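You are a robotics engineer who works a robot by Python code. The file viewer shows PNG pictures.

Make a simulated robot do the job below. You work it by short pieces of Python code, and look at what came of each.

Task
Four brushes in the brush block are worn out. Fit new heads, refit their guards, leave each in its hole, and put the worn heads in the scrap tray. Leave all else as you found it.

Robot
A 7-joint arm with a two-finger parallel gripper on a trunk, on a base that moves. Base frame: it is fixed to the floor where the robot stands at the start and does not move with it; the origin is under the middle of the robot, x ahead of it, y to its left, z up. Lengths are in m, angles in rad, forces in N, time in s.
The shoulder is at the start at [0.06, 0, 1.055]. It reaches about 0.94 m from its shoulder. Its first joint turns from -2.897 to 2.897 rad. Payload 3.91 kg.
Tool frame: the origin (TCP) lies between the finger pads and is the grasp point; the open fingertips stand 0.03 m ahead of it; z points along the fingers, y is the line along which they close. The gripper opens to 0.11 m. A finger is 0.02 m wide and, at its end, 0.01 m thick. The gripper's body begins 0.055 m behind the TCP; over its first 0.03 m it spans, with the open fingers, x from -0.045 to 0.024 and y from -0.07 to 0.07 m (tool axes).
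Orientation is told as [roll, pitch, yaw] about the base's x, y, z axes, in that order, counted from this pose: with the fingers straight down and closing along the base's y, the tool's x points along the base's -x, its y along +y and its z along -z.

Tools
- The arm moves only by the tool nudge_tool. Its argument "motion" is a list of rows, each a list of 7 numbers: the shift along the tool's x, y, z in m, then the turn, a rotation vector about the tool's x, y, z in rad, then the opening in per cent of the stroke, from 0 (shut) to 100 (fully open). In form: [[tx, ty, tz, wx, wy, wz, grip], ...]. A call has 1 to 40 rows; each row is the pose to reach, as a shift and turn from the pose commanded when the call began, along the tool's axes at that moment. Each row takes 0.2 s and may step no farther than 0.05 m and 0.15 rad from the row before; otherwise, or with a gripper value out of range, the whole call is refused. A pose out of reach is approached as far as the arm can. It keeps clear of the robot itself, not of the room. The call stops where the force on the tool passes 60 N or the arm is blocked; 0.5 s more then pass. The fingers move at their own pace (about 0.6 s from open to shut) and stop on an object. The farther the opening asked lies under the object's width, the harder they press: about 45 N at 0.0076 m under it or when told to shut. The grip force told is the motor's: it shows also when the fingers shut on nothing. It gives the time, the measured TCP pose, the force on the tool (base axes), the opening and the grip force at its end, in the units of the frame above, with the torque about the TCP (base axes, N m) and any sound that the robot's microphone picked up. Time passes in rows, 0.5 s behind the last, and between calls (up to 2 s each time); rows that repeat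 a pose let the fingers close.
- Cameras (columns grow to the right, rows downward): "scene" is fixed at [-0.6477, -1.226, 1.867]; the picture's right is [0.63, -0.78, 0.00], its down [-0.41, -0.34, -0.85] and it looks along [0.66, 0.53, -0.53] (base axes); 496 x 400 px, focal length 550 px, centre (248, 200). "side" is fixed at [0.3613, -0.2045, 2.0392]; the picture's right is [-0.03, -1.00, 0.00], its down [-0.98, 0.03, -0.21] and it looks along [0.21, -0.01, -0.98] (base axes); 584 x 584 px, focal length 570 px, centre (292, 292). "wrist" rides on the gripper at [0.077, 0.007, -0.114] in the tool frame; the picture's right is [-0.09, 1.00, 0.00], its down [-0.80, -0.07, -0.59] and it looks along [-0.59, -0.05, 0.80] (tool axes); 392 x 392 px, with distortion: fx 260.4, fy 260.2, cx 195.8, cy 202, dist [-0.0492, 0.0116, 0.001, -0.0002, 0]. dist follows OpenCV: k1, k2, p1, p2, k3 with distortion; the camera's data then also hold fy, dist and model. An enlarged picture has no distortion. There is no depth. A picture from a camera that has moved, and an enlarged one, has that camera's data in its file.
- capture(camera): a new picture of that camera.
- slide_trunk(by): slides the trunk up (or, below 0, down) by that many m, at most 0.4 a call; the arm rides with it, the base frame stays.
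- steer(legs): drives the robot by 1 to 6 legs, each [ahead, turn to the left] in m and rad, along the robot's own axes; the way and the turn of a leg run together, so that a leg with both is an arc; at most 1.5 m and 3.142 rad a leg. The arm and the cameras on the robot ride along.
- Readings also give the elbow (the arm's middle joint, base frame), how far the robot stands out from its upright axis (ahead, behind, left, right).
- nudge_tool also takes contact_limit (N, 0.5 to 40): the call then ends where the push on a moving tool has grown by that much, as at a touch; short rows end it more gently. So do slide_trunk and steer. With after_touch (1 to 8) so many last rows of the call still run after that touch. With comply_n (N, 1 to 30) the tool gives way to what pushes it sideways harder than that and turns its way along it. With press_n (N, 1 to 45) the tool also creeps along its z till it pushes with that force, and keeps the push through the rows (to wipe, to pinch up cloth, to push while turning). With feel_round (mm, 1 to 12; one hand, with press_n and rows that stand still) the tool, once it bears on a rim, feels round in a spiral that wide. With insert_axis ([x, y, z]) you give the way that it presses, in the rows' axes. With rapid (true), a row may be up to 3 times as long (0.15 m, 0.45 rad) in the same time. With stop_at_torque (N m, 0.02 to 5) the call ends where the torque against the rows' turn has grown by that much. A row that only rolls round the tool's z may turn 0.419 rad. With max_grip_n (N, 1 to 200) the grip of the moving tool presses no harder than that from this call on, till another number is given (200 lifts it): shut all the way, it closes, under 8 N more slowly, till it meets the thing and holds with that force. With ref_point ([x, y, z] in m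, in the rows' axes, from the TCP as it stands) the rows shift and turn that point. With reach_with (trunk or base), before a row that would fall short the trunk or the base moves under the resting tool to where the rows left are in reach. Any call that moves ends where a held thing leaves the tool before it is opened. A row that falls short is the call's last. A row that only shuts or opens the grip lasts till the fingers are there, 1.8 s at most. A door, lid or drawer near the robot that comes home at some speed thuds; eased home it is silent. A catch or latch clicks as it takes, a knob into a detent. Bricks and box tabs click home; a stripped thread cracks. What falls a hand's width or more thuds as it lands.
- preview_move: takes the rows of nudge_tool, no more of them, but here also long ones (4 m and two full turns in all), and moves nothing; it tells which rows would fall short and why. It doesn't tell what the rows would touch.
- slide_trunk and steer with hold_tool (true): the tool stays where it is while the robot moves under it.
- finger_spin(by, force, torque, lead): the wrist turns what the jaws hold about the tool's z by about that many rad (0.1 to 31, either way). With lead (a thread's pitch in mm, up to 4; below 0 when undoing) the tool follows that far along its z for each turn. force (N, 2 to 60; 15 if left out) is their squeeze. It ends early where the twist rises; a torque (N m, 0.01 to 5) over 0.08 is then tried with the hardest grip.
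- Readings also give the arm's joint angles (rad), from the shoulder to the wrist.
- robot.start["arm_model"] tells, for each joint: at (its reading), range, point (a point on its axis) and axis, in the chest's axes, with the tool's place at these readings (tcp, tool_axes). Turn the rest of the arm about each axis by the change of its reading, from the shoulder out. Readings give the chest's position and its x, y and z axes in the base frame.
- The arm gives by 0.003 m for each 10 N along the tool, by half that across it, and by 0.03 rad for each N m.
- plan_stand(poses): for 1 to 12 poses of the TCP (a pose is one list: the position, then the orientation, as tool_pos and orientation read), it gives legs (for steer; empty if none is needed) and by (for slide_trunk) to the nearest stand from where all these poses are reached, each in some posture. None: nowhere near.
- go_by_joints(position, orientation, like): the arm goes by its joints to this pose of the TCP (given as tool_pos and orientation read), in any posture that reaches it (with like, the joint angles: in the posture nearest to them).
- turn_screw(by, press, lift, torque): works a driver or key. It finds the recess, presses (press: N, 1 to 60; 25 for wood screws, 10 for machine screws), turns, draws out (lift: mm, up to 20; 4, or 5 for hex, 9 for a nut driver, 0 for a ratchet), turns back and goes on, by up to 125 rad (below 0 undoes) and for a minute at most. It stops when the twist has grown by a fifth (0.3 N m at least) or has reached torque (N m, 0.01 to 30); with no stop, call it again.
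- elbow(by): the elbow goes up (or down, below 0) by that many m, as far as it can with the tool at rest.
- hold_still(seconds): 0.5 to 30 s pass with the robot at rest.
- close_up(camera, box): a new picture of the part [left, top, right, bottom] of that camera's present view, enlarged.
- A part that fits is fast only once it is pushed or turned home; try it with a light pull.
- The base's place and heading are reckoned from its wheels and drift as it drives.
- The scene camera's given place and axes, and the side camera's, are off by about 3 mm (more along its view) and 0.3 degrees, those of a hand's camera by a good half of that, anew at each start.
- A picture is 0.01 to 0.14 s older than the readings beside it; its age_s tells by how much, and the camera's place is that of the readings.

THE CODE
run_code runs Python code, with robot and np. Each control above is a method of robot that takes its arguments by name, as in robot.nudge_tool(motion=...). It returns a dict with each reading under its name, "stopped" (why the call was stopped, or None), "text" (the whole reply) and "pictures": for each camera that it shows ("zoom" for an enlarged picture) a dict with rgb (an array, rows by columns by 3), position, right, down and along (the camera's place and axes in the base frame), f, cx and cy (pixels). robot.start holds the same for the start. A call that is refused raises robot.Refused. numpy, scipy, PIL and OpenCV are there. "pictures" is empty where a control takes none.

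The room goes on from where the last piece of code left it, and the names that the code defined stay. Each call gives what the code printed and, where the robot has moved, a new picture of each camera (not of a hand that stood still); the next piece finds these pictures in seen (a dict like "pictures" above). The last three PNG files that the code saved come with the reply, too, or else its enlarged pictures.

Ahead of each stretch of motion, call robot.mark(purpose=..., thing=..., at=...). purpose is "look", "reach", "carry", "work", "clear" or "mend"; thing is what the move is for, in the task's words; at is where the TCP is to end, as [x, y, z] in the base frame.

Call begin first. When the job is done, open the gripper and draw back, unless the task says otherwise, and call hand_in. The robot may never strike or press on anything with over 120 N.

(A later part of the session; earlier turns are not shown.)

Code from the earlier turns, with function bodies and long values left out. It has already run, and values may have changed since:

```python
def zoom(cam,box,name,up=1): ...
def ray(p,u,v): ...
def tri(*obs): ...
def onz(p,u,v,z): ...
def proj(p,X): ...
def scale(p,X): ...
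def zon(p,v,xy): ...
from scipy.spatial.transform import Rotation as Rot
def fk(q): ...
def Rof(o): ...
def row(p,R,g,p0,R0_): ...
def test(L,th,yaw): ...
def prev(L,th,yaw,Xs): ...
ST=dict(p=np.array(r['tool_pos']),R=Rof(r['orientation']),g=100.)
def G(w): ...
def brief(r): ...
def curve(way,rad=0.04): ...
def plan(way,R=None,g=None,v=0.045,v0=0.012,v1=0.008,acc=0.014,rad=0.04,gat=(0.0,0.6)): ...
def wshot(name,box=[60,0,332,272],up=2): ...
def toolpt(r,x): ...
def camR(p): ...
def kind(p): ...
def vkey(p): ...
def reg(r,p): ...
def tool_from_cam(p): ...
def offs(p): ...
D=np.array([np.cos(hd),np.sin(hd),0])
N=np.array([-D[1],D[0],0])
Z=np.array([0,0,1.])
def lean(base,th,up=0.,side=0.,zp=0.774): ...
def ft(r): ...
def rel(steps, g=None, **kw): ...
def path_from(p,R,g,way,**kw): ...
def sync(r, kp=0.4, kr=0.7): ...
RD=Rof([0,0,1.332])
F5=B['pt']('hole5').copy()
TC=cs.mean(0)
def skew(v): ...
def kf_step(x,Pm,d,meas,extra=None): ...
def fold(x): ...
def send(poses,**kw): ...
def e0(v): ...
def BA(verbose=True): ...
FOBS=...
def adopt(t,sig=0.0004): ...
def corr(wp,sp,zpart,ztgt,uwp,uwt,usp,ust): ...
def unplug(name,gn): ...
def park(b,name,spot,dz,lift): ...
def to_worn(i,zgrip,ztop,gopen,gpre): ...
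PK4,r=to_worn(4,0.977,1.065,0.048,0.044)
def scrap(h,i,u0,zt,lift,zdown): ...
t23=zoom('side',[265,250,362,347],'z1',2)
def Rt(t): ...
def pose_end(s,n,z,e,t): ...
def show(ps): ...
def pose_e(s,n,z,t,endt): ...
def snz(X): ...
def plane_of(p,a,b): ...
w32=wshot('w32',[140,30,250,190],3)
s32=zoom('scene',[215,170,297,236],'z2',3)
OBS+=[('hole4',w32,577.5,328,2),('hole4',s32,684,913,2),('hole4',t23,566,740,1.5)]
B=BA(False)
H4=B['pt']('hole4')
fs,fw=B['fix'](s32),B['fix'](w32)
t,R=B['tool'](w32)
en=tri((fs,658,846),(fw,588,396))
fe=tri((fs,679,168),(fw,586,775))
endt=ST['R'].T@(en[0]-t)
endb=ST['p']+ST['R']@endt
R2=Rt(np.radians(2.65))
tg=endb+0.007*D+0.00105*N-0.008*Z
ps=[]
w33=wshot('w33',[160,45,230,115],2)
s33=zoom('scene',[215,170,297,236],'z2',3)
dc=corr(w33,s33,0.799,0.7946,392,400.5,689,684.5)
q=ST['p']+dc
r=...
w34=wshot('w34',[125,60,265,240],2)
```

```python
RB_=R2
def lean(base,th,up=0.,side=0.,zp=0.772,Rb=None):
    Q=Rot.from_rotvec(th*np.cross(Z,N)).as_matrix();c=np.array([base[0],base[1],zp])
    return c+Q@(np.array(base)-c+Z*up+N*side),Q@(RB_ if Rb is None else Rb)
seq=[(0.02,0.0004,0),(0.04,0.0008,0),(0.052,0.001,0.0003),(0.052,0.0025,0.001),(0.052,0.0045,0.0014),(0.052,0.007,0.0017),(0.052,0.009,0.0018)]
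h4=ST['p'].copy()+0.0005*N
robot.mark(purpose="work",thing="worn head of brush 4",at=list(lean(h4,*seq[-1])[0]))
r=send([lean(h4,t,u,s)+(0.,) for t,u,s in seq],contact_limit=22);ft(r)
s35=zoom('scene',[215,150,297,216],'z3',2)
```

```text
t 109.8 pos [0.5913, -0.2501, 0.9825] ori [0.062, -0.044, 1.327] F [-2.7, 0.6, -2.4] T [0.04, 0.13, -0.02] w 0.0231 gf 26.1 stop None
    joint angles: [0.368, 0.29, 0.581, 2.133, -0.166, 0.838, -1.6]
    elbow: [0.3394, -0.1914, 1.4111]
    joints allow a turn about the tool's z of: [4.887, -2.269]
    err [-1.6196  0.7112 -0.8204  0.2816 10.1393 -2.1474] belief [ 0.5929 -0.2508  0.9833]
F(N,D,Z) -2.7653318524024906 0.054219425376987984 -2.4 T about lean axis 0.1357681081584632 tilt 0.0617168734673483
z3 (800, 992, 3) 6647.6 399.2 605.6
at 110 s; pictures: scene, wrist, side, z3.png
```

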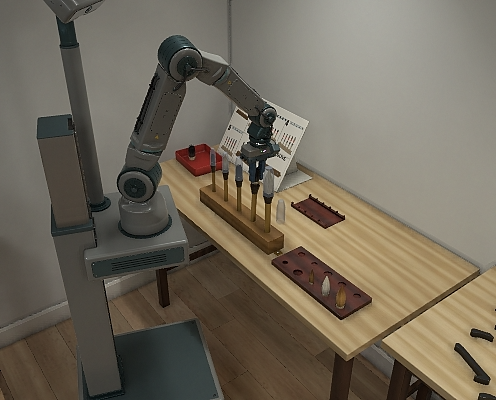

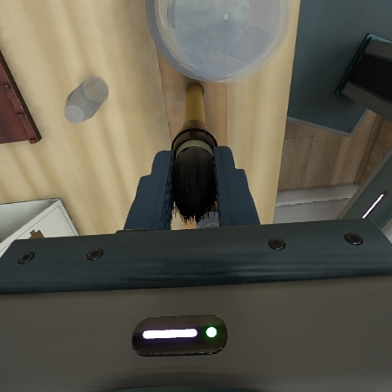

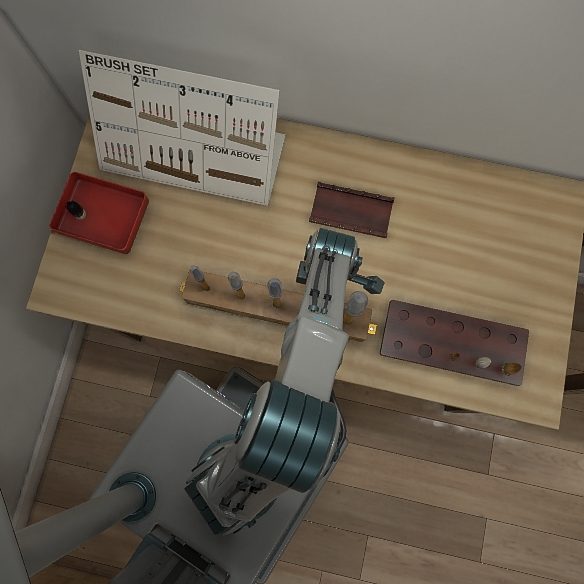

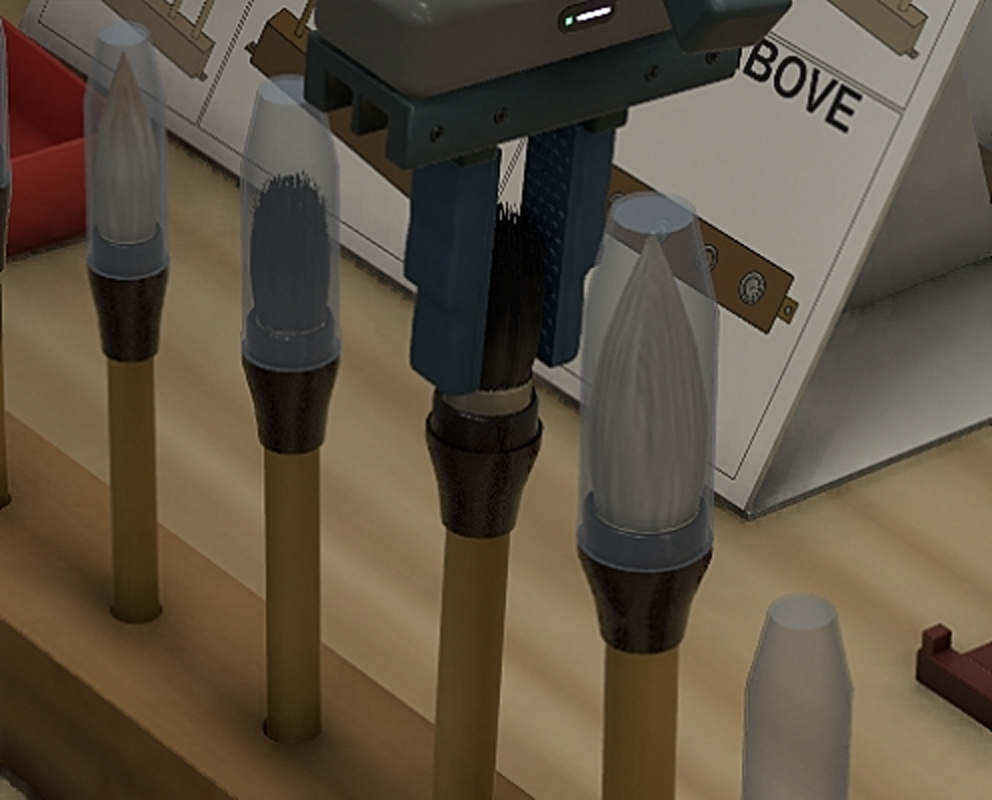

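```python
r=send([lean(h4,0.052,u,s)+(0.,) for u,s in [(0.011,0.0017),(0.013,0.0014),(0.015,0.001),(0.018,0.0005)]],contact_limit=15);ft(r)
s35=zoom('scene',[215,150,297,216],'z3',2)
```

```text
t 111.0 pos [0.5915, -0.2502, 0.9929] ori [0.055, -0.045, 1.329] F [-0.4, -0.5, -0.4] T [-0.01, -0.01, 0.01] w 0.0231 gf 26.2 stop None
    joint angles: [0.377, 0.269, 0.588, 2.126, -0.148, 0.855, -1.614]
    elbow: [0.3332, -0.1898, 1.4148]
    joints allow a turn about the tool's z of: [4.887, -2.443]
    heard: pop
    err [-0.6126  0.4152  0.5242 -0.43    3.1104 -0.4614] belief [ 0.592  -0.2505  0.9926]
F(N,D,Z) -0.27068626908817406 0.5802835028907203 -0.4 T about lean axis -0.012077720138849533 tilt 0.05481369007134346
z3 (800, 992, 3) 6647.6 399.2 605.6
at 112 s; pictures: scene, wrist, side, z3.png
```

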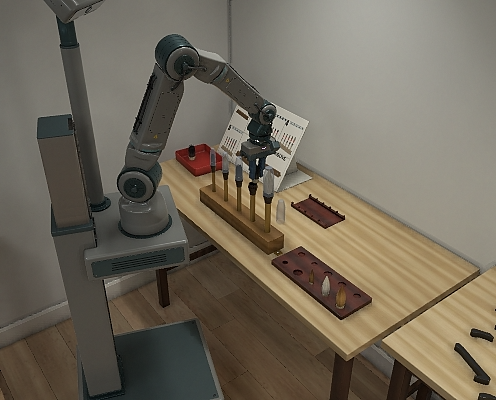

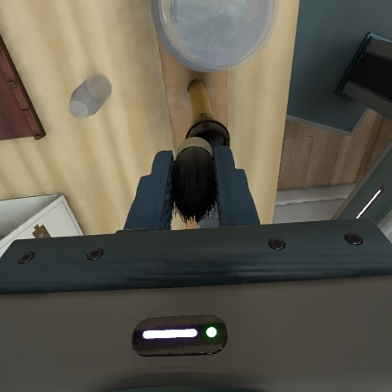

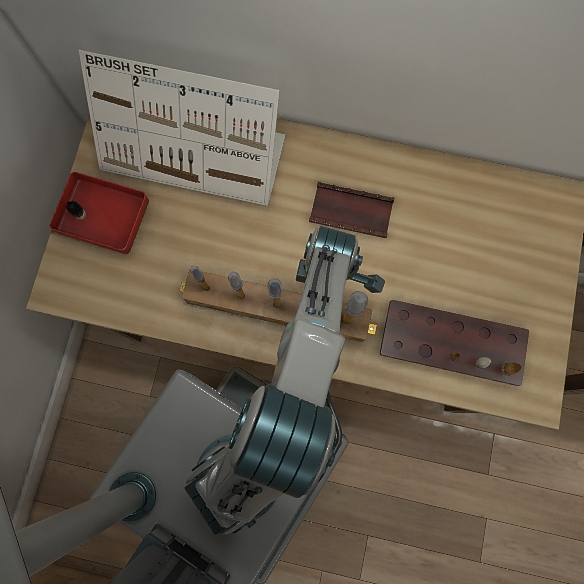

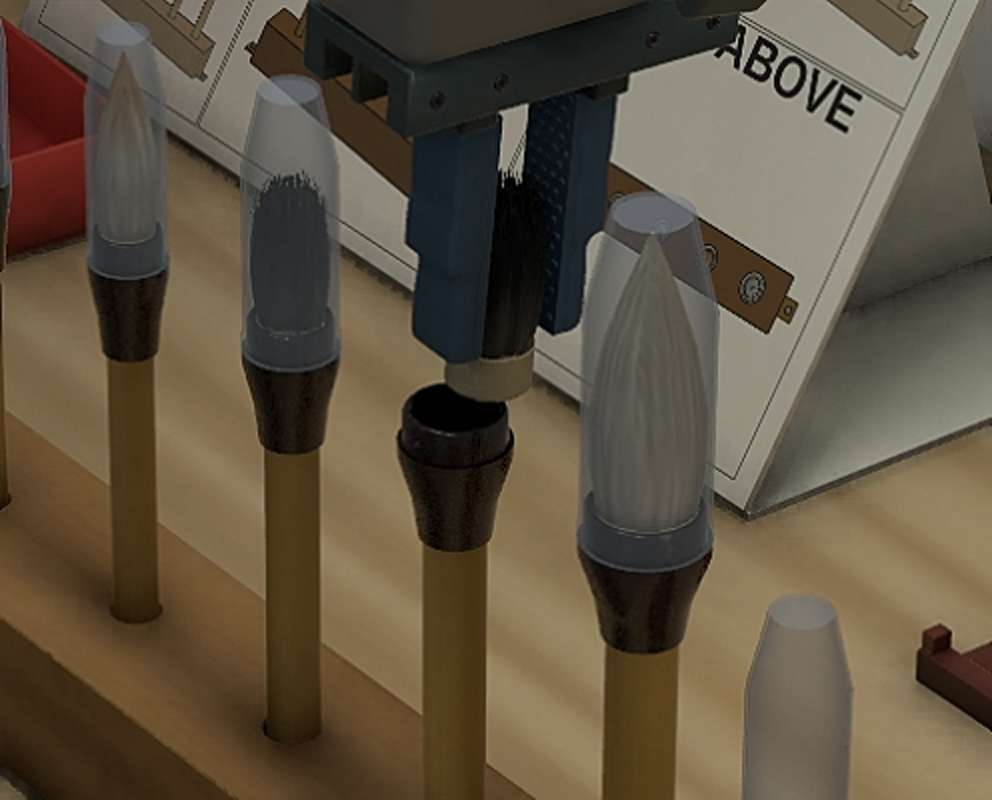

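```python
print('head5 in tray',(onz(B['fix'](seen['side']),80,212,0.75)-TC)@D)
TS={4:TC-0.015*N-0.022*D,3:TC-0.015*N+0.014*D,1:TC-0.015*N+0.045*D}
def scrap(i,zt,zdown,R):
    h=ST['p'].copy();t=np.array([TS[i][0],TS[i][1],zdown])
    robot.mark(purpose="carry",thing="worn head of brush %d"%i,at=list(t))
    mid=F5-0.37*D+0.07*N
    way=[np.r_[(h+0.01*N)[:2],zt]]+([[mid[0],mid[1],zt-0.02]] if i>1 else [])+[[t[0],t[1],0.93],t]
    return send(plan(way,R=R,v0=0.014,v1=0.005,rad=[0.04,0.1,0.06][:len(way)-1]))
r=scrap(4,1.085,0.794,R2)
s36=zoom('scene',[215,160,297,226],'z3',2)
w36=wshot('w36',[85,20,305,240],2)
t36=zoom('side',[265,250,362,347],'z1',2)
```

```text
head5 in tray -0.06601570958169228
t 116.2 pos [0.8172, 0.259, 0.7924] ori [0.003, -0.048, 1.33] F [0.0, 0.2, 0.1] T [0.01, 0.01, 0.01] w 0.0231 gf 26.5 stop None
    joint angles: [-0.878, 1.222, 0.525, 1.038, -0.557, 0.976, -0.52]
    elbow: [0.5899, 0.0344, 1.1566]
    joints allow a turn about the tool's z of: [4.189, -2.618]
    err [ 0.3886 -0.6612 -1.6     2.4047  2.4721 -1.8593] belief [0.8169 0.2594 0.7933]
z3 (800, 992, 3) 6647.6 399.2 484.6
w36 (784, 784, 3) 899.6 394.4 650.4
z1 (1168, 1168, 3) 6867.2 325.2 505.8
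at 116 s; pictures: scene, wrist, side, z3.png, w36.png, z1.png
```

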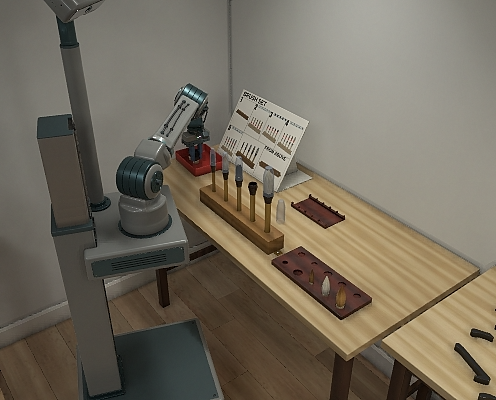

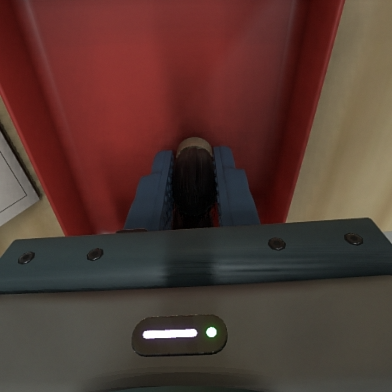

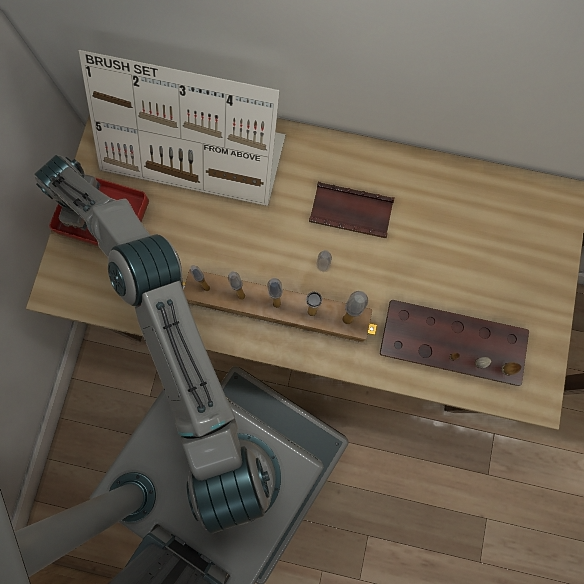

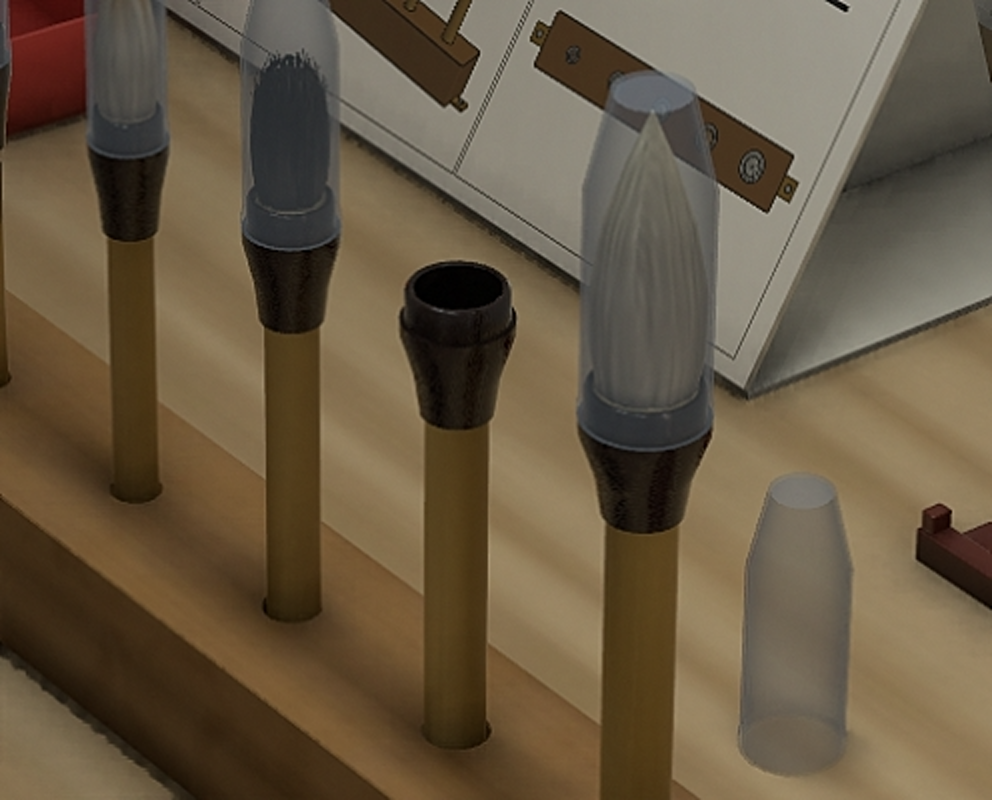

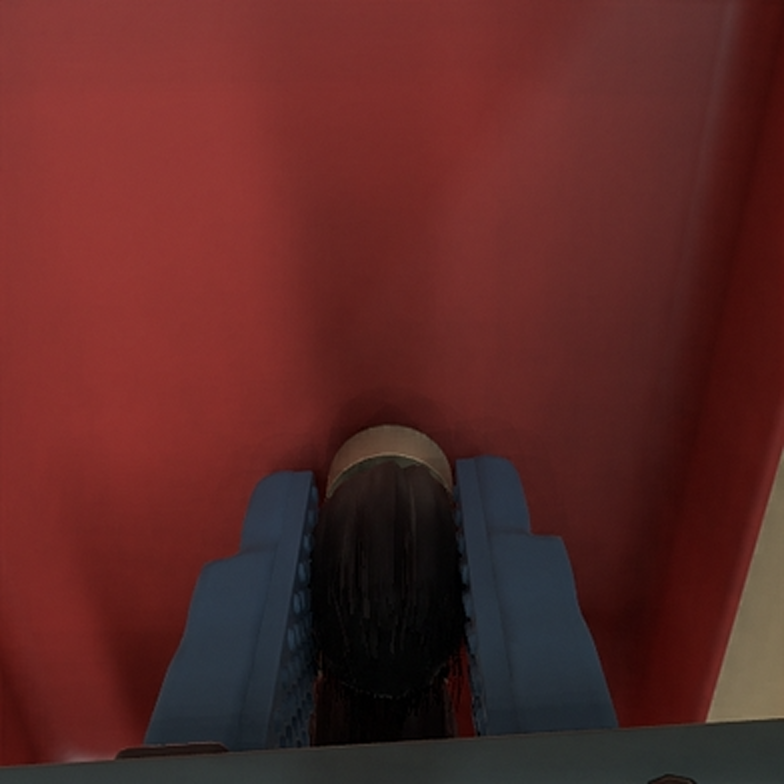

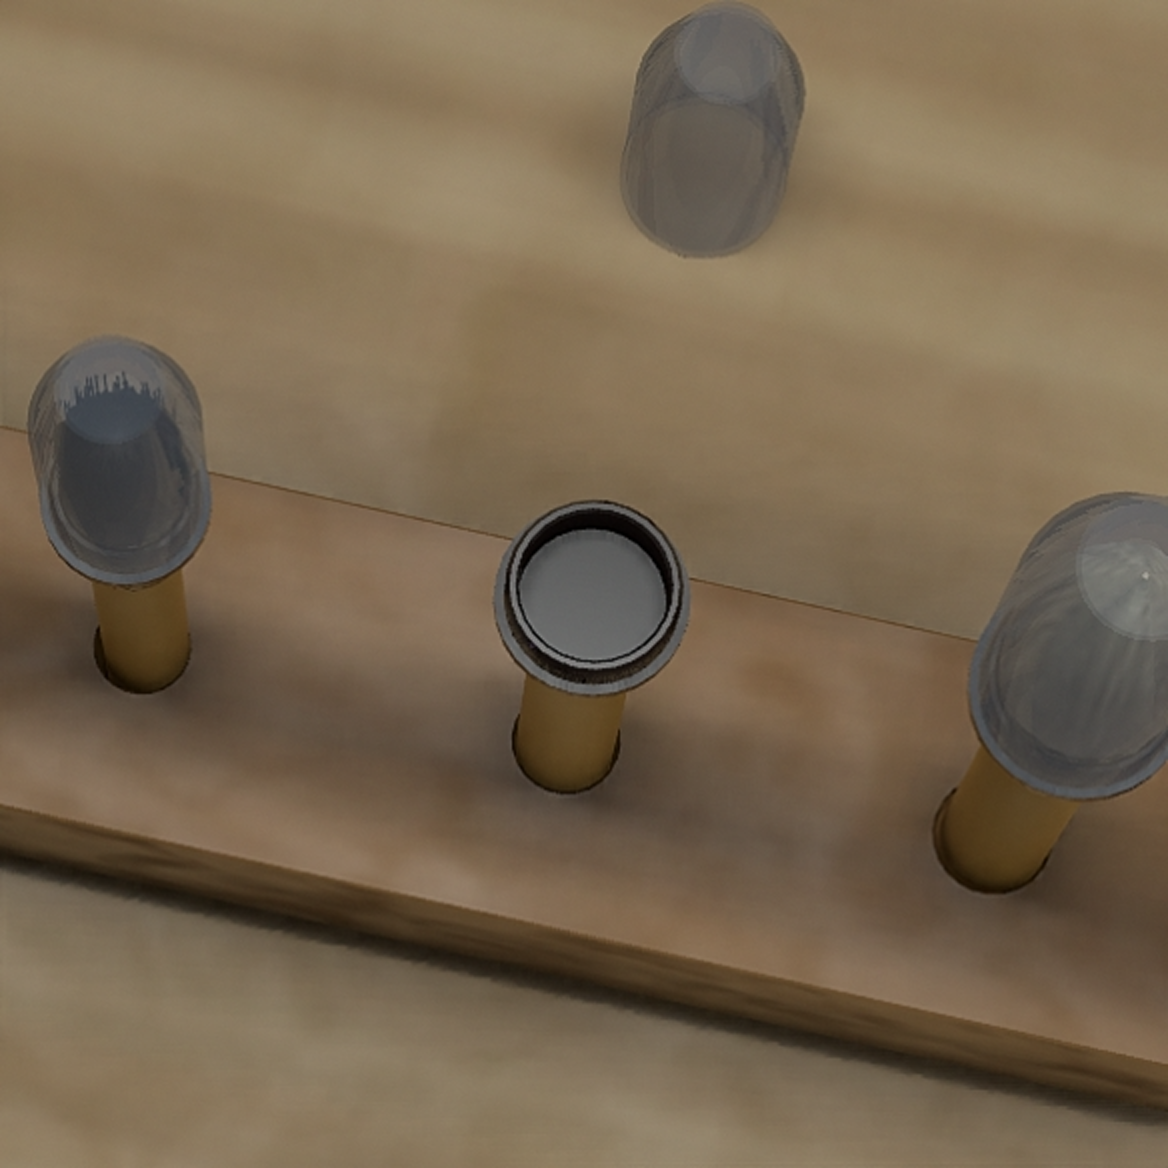

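```python
fer4=tri((B['fix'](t36),595.5,585),(B['fix'](s36),458,291));print('ferrule4',fer4,H4);fer4=fer4[0]
def to_new(i,gopen,gpre,zstop,drop=0.002):
    q=ST['p'].copy()-drop*Z;X=B['pt']('tip%d'%i);n=np.array([X[0],X[1],zstop])
    robot.mark(purpose="clear",thing="worn head of brush %d"%i,at=list(q+[0,0,0.08]))
    send([(q,ST['R'],0.),(q,ST['R'],G(gopen))])
    robot.mark(purpose="reach",thing="new head for brush %d"%i,at=[n[0],n[1],0.796])
    m1=q+0.22*D-0.05*N;m2=F5+0.11*D-0.01*N
    ps=plan([q+[0,0,0.14],[m1[0],m1[1],1.075],[m2[0],m2[1],1.10],[n[0],n[1],0.95],n],R=RD,g=G(gpre),rad=[0.07,0.08,0.08,0.06],v0=0.015,v=0.048)
    near=[p for p,_,_ in ps if -0.36<(p-F5)@D<0.05];print('lowest over the row',min(p[2] for p in near),len(ps))
    return send(ps)
r=to_new(4,0.040,0.046,0.835)
w37=wshot('w37',[95,20,295,220],3);reg(r,w37)
s37=zoom('scene',[295,250,377,316],'z3',2)
for k in ('tip4','rkf4','rk4','rk3'): print(k,proj(B['fix'](w37),B['pt'](k)))
```

```text
ferrule4 (array([ 0.5801, -0.2458,  0.9402]), [0.0004, 0.0004]) [ 0.5801 -0.2458  0.7948]
t 116.8 pos [0.8177, 0.2591, 0.7903] ori [0.007, -0.045, 1.329] F [0.6, 0.4, -0.2] T [-0.02, 0.0, -0.04] w 0.0399 gf 0.1 stop None
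    joint angles: [-0.88, 1.227, 0.524, 1.035, -0.557, 0.976, -0.52]
    elbow: [0.5884, 0.0323, 1.1541]
    joints allow a turn about the tool's z of: [4.189, -2.618]
    err [ 0.7657 -0.2963 -0.9621  0.9048  6.8345 -2.4645] belief [0.8171 0.2593 0.7909]
lowest over the row 1.0778447659141022 31
t 123.4 pos [0.4497, -0.6831, 0.8343] ori [0.004, -0.004, 1.334] F [0.2, 1.1, -0.8] T [0.0, 0.02, -0.02] w 0.0462 gf 0.1 stop None
    joint angles: [0.78, 0.984, 0.23, 1.304, -0.251, 0.885, -2.409]
    elbow: [0.3205, -0.4202, 1.2365]
    joints allow a turn about the tool's z of: [6.109, -1.047]
    err [ 0.4684 -2.2377 -0.7     4.8297  2.9452  2.008 ] belief [ 0.4496 -0.6814  0.8347]
w37 (1176, 1176, 3) 1485.9 592.2 1071.9
z3 (800, 992, 3) 6647.6 -568.6 -604.0
tip4 [ 582.3616 1015.3283]
rkf4 [582.1717 683.2731]
rk4 [ 80.0626 724.7992]
rk3 [ 189.7776 1079.5664]
at 123 s; pictures: scene, wrist, side, w37.png, z3.png
```

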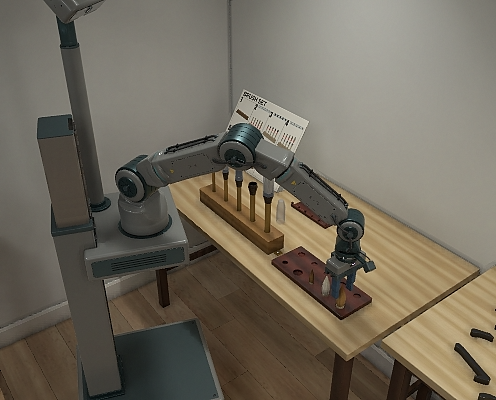

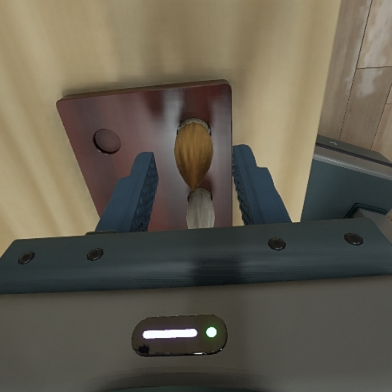

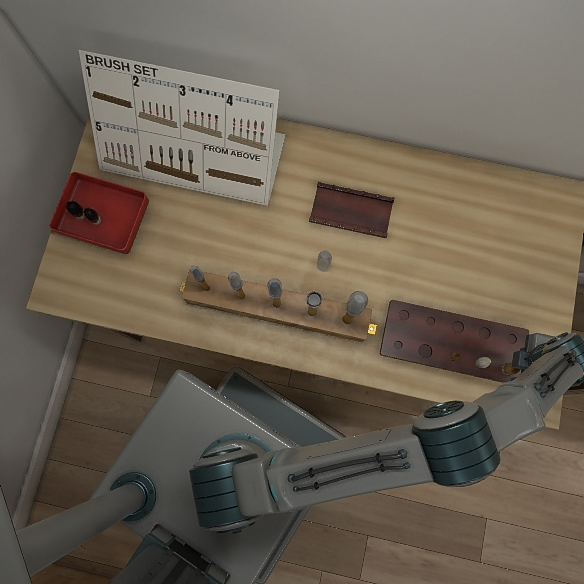

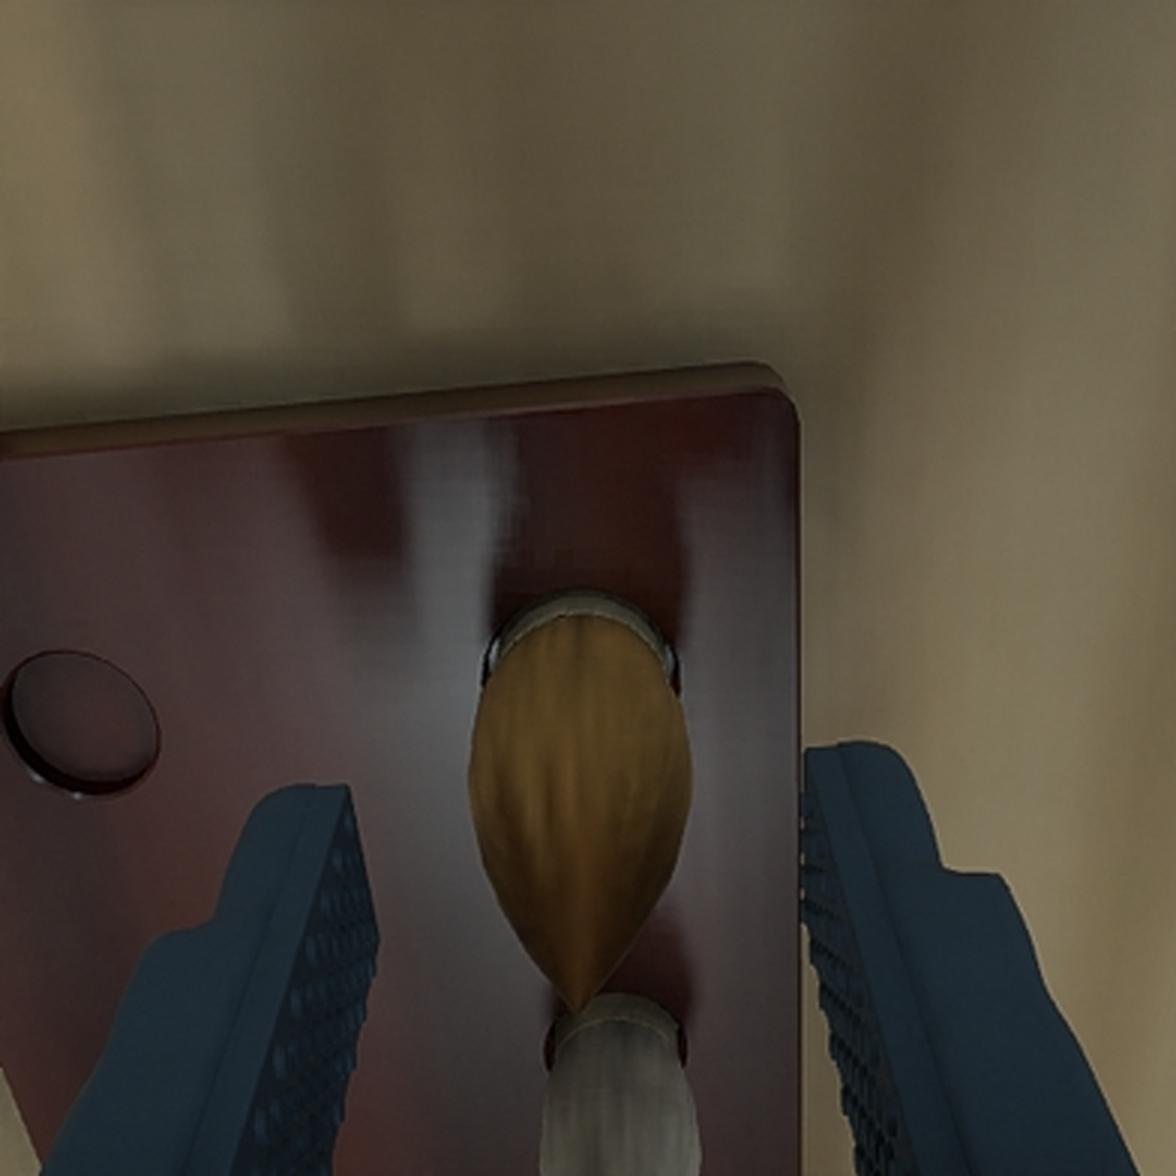

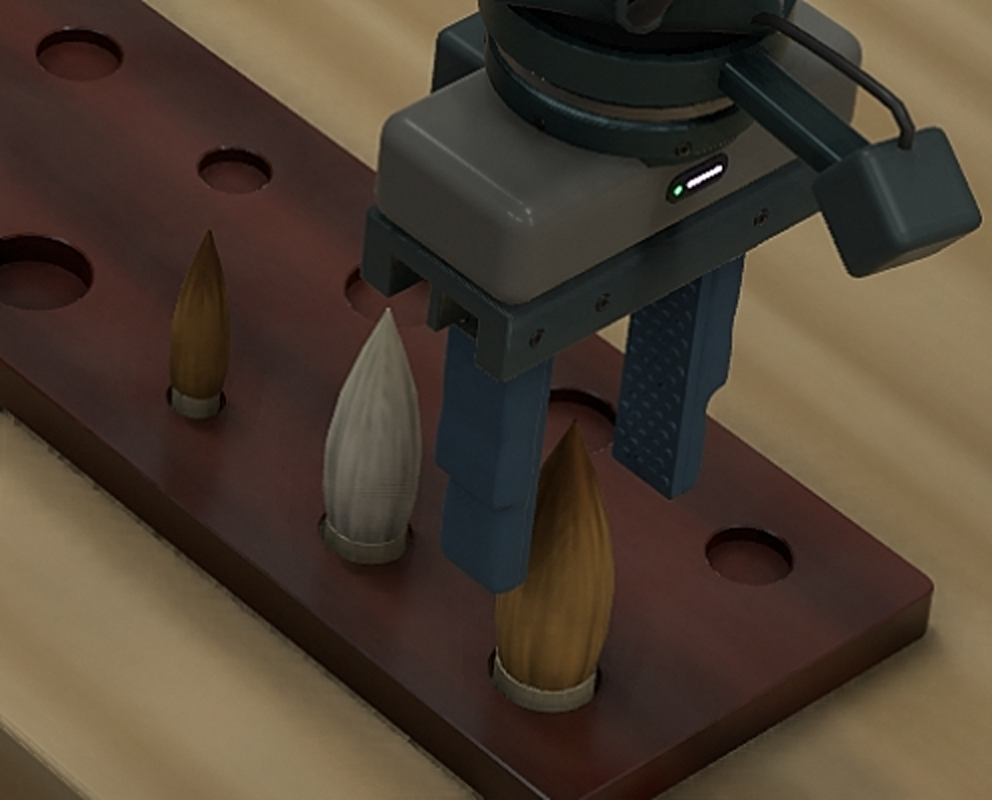

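```python
OBS+=[('tip4',w37,578,1016,3),('rk4',w37,80,723,2),('rk4',s37,750,556,1.5),('rkf4',w37,581,682,3)]
FOBS+=[(w37,r,1,-1,347,785,3),(w37,r,-1,-1,380,938,3),(w37,r,1,1,806,748,3),(s37,r,-1,-1,612,459,2),(s37,r,1,-1,670,500,2),(s37,r,1,1,525,583,3)]
B=BA(False);t,R=B['tool'](w37);print('tool',t,'belief',ST['p'],'tip in tool',R.T@(B['pt']('tip4')-t),R.T@(B['pt']('rkf4')-t))
def pick_new(i,t,zg,gpre):
    adopt(t);X=(B['pt']('tip%d'%i)+B['pt']('rkf%d'%i))/2;n=np.array([X[0],X[1],zg])
    return send(plan([n],R=RD,g=G(gpre),v=0.02,gat=(0,1))+[(n,RD,0.)],max_grip_n=30)
def to_ferrule(i,fer,zh,zover):
    q=ST['p'].copy();hv=np.array([fer[0],fer[1],zh])
    robot.mark(purpose="carry",thing="new head for brush %d"%i,at=[fer[0],fer[1],zh-0.018])
    a=np.r_[(F5+0.10*D)[:2],zover]
    ps=plan([[q[0],q[1],0.92],a,[hv[0],hv[1],zover],hv],R=RD,rad=[0.06,0.06,0.04],v0=0.008,v1=0.005)
    print('lowest over brush5',min(p[2] for p,_,_ in ps if abs((p-F5)@D)<0.045))
    return send(ps)
r=pick_new(4,t,0.796,0.038)
w38=wshot('w38',[125,100,265,240],2)
assert abs(r['gripper_width']-0.025)<0.003 and not r['stopped']
r=to_ferrule(4,fer4,0.995,1.115)
w39=wshot('w39',[150,95,240,185],3);reg(r,w39)
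s39=zoom('scene',[215,155,297,221],'z3',3)
```

```text
fres 3 [ 0.4433 -9.1301]
tool [ 0.4488 -0.6824  0.8352] belief [ 0.4496 -0.6814  0.8347] tip in tool [-0.0018 -0.0002  0.0006] [-0.0015 -0.0006  0.0806]
t 125.6 pos [0.451, -0.6806, 0.7949] ori [0.004, -0.004, 1.334] F [0.6, 0.0, 1.0] T [0.0, 0.01, 0.01] w 0.0246 gf 26.5 stop None
    joint angles: [0.771, 1.049, 0.22, 1.302, -0.264, 0.824, -2.396]
    elbow: [0.3248, -0.4314, 1.2138]
    joints allow a turn about the tool's z of: [6.109, -1.047]
    err [ 1.4851  0.2594 -1.1     4.8297  2.9452  2.008 ] belief [ 0.45   -0.6808  0.7956]
w38 (784, 784, 3) 1441.4 396.2 572.0
lowest over brush5 1.114934186035325
t 129.9 pos [0.5809, -0.2443, 0.9947] ori [0.002, -0.002, 1.334] F [-0.1, 0.5, 0.0] T [0.02, -0.02, 0.03] w 0.0246 gf 26.4 stop None
    joint angles: [0.335, 0.194, 0.543, 2.203, -0.143, 0.778, -1.614]
    elbow: [0.3209, -0.1648, 1.4247]
    joints allow a turn about the tool's z of: [4.712, -2.443]
    err [ 0.8084  1.5145 -0.3     2.4148  1.4726  2.002 ] belief [ 0.5803 -0.2454  0.9949]
w39 (1176, 1176, 3) 3354.6000000000004 597.9000000000001 1394.4
z3 (1200, 1488, 3) 9971.400000000001 598.8 817.8000000000001
at 130 s; pictures: scene, wrist, side, w38.png, w39.png, z3.png
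```

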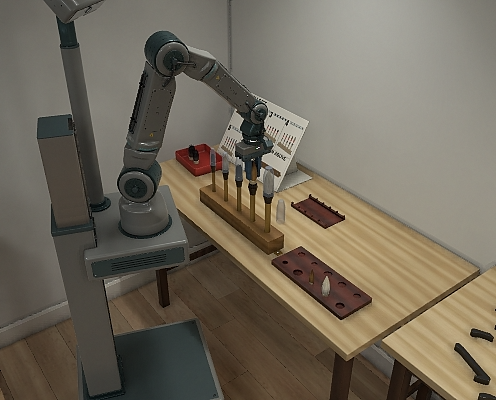

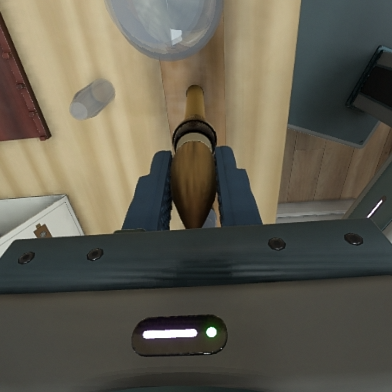

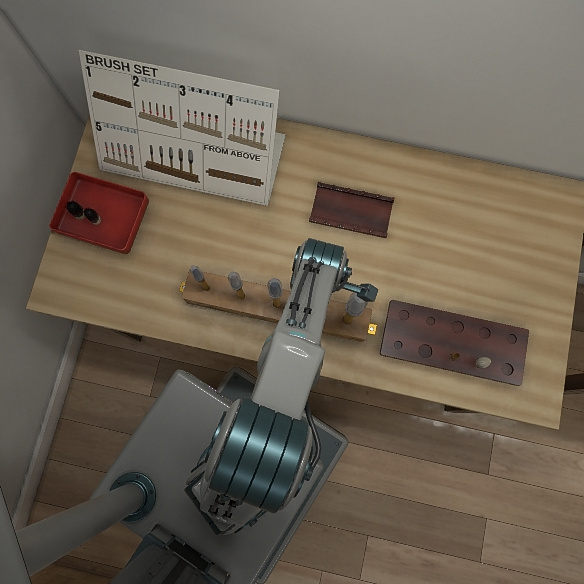

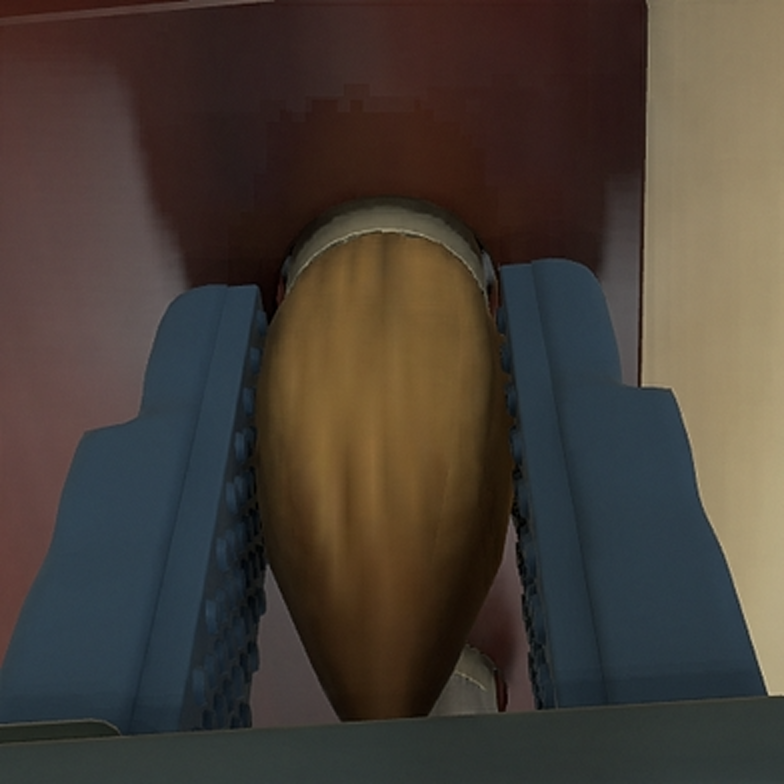

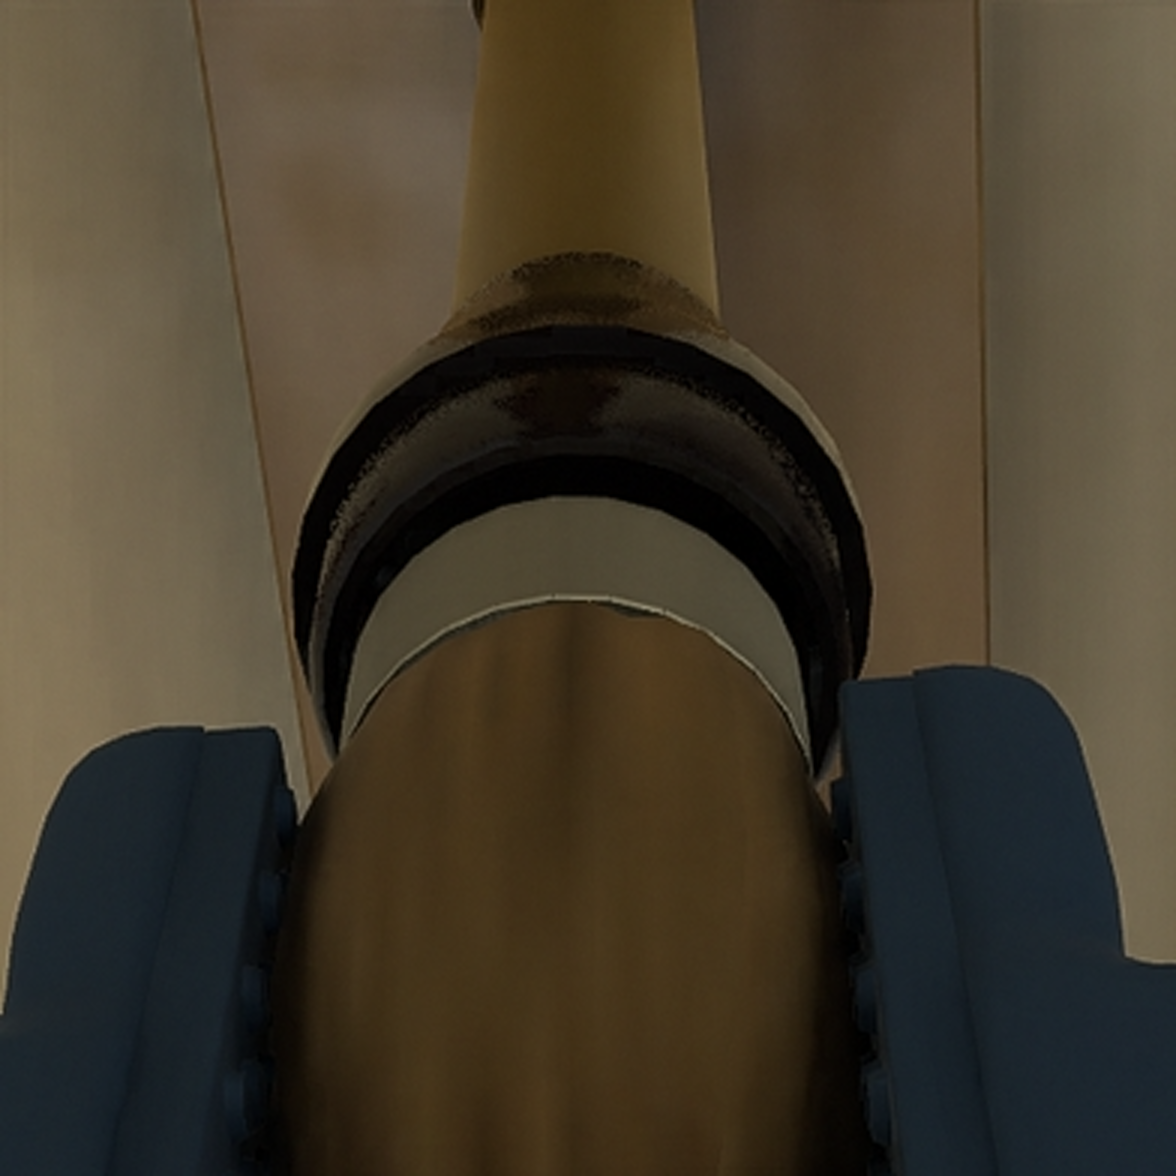

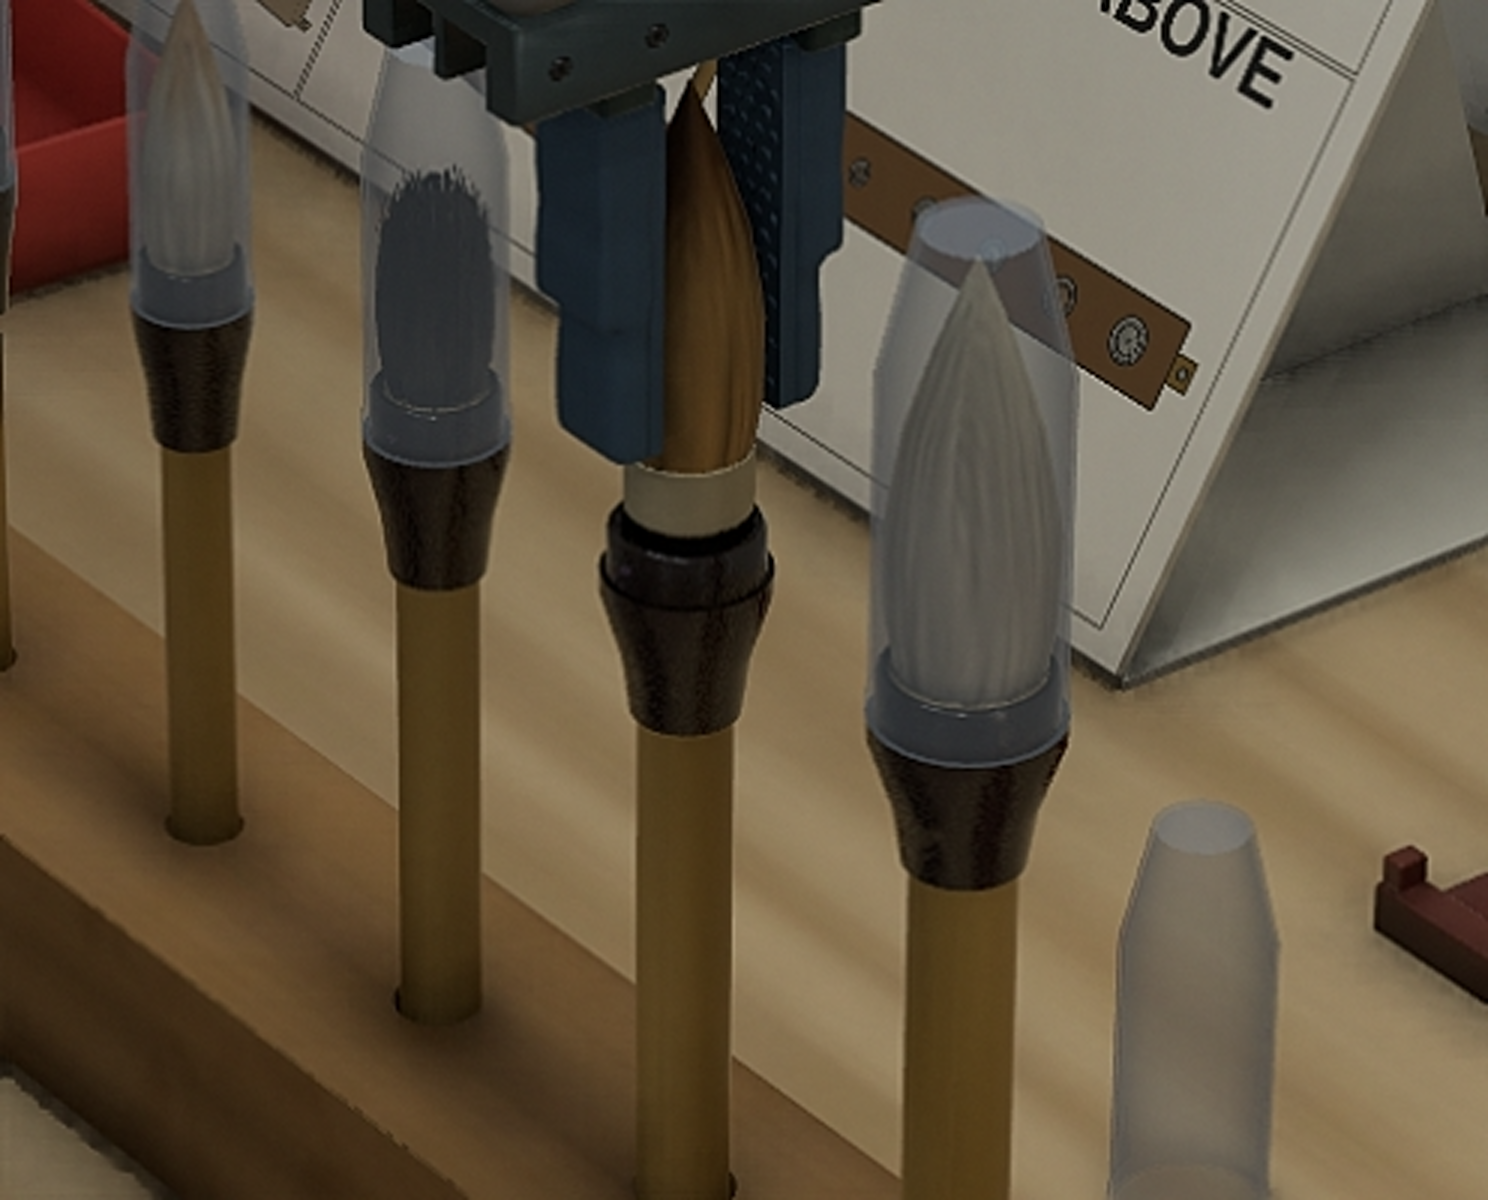

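```python
dc=corr(w39,s39,0.945,0.931,576,582.5,689.5,687)
def push(name,q,zs,lim=14):
    robot.mark(purpose="work",thing=name,at=[q[0],q[1],zs[-4]])
    return send([(np.array([q[0],q[1],z]),RD,0.) for z in zs],contact_limit=lim)
r=push("new head for brush 4",ST['p']+dc,(0.9915,0.987,0.982,0.979,0.977,0.975,0.973,0.971))
s40=zoom('scene',[215,155,297,221],'z3',2)
```

```text
corr N,D mm [-0.2775 -0.2266] raw [ 0.2965 -0.358 ]
t 132.2 pos [0.5805, -0.2437, 0.9784] ori [0.002, -0.002, 1.334] F [-0.6, -0.1, 2.3] T [0.03, -0.01, 0.01] w 0.0246 gf 25.9 stop stopped in row 8: the force on the tool changed by as much as was asked; the commanded pose now lies on the row's line, as far along as the tool got
    joint angles: [0.319, 0.227, 0.534, 2.22, -0.173, 0.733, -1.585]
    elbow: [0.3282, -0.1712, 1.416]
    joints allow a turn about the tool's z of: [4.887, -2.443]
    heard: snap
    stopped in row 8: the force on the tool changed by as much as was asked; the commanded pose now lies on the row's line, as far along as the tool got
    err [0.3864 1.426  0.     2.4148 1.4726 2.002 ] belief [ 0.5801 -0.2451  0.9784]
z3 (800, 992, 3) 6647.6 399.2 545.2
at 132 s; pictures: scene, wrist, side, z3.png
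```

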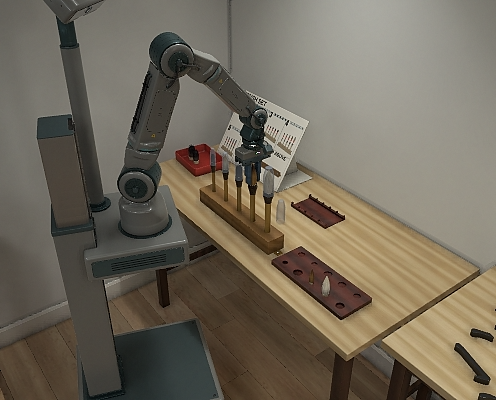

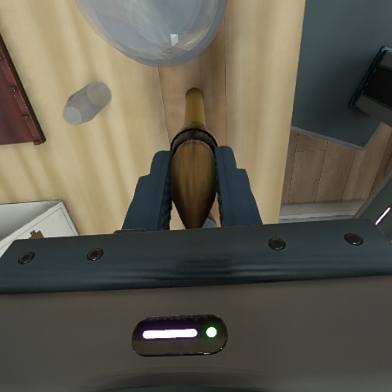

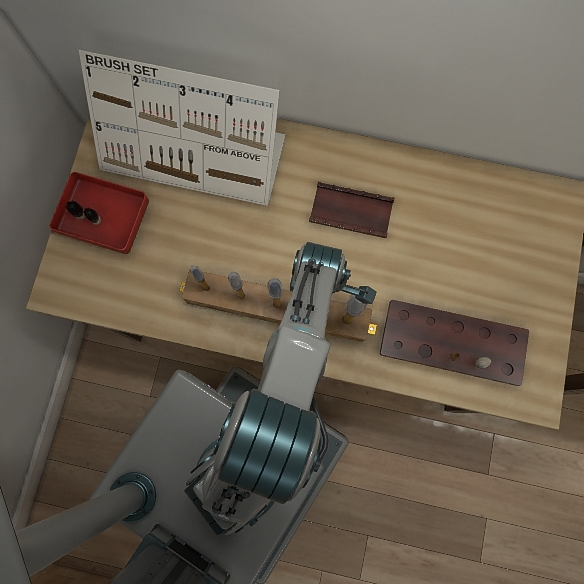

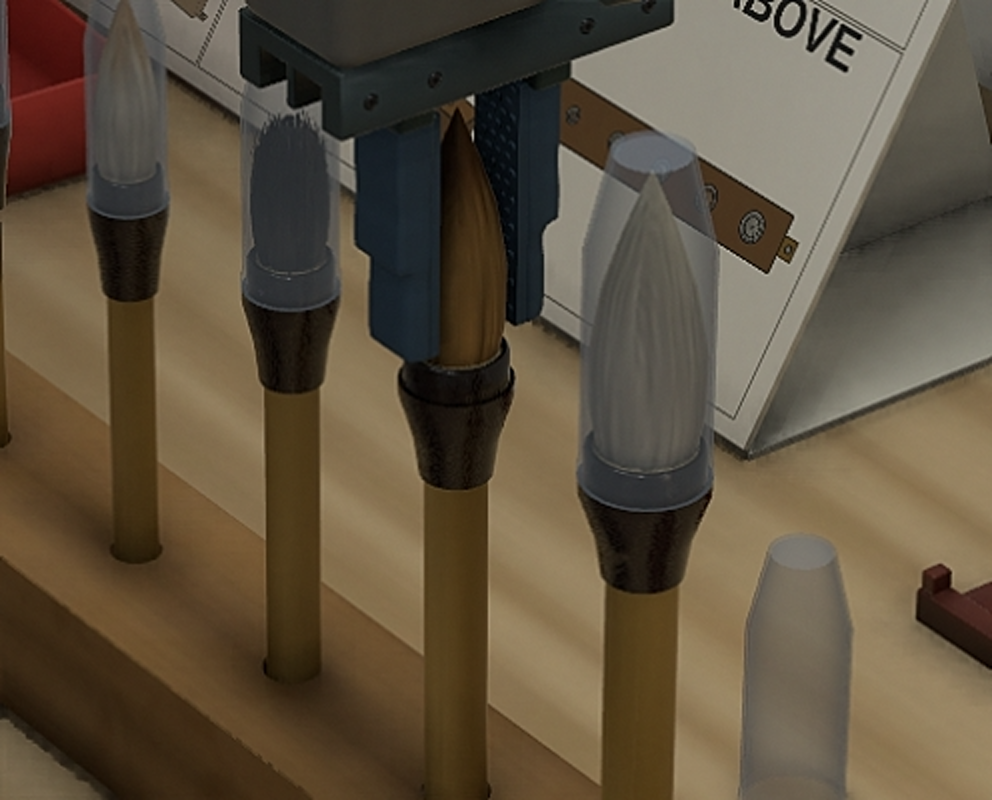

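```python
gb=tri((B['fix'](t36),705,178),(B['fix'](s36),792,741));gt=tri((B['fix'](t36),727,53),(B['fix'](s36),802,491));print(gb,gt,PK4)
def to_guard(i,pk,ztop,gopen,gpre):
    q=ST['p'].copy()
    robot.mark(purpose="clear",thing="new head of brush %d"%i,at=list(q+[0,0,0.08]))
    send([(q,ST['R'],G(gopen))]);b=ST['p'].copy()
    robot.mark(purpose="reach",thing="guard of brush %d"%i,at=list(pk))
    r=send(plan([[q[0],q[1],ztop],[pk[0],pk[1],ztop],pk],R=RD,g=G(gpre),rad=[0.03,0.06],v0=0.015))
    return b,r
pk=np.r_[((gb[0]+gt[0])/2)[:2],0.789]
b4,r=to_guard(4,pk,1.08,0.046,0.048)
w41=wshot('w41',[125,100,265,240],2)
```

```text
(array([ 0.7005, -0.2771,  0.7414]), [0.0001, 0.0001]) (array([ 0.7011, -0.2766,  0.8292]), [0.0001, 0.0001]) [ 0.702  -0.2751  0.7891]
t 132.8 pos [0.5808, -0.2452, 0.9763] ori [0.002, -0.002, 1.334] F [0.4, -0.3, 0.4] T [0.01, -0.02, 0.02] w 0.0455 gf 0.1 stop None
    mean force: [-0.05, -0.3, 0.61]
    joint angles: [0.321, 0.229, 0.532, 2.224, -0.175, 0.73, -1.587]
    elbow: [0.33, -0.1713, 1.4165]
    joints allow a turn about the tool's z of: [4.887, -2.443]
    err [ 0.6864 -0.074  -2.1     2.4148  1.4726  2.002 ] belief [ 0.5803 -0.2452  0.9765]
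t 136.0 pos [0.7004, -0.2777, 0.7883] ori [0.001, -0.001, 1.333] F [-0.4, -0.8, 0.0] T [0.0, 0.01, -0.03] w 0.0475 gf 0.0 stop None
    joint angles: [0.045, 0.843, 0.319, 1.857, -0.492, 0.518, -1.311]
    elbow: [0.497, -0.2662, 1.2819]
    joints allow a turn about the tool's z of: [5.585, -2.094]
    err [-0.3817 -0.8272 -0.7     1.2078  0.7357  1.0005] belief [ 0.7007 -0.2771  0.7887]
w41 (784, 784, 3) 1441.4 396.2 572.0
at 136 s; pictures: scene, wrist, side, w41.png
```

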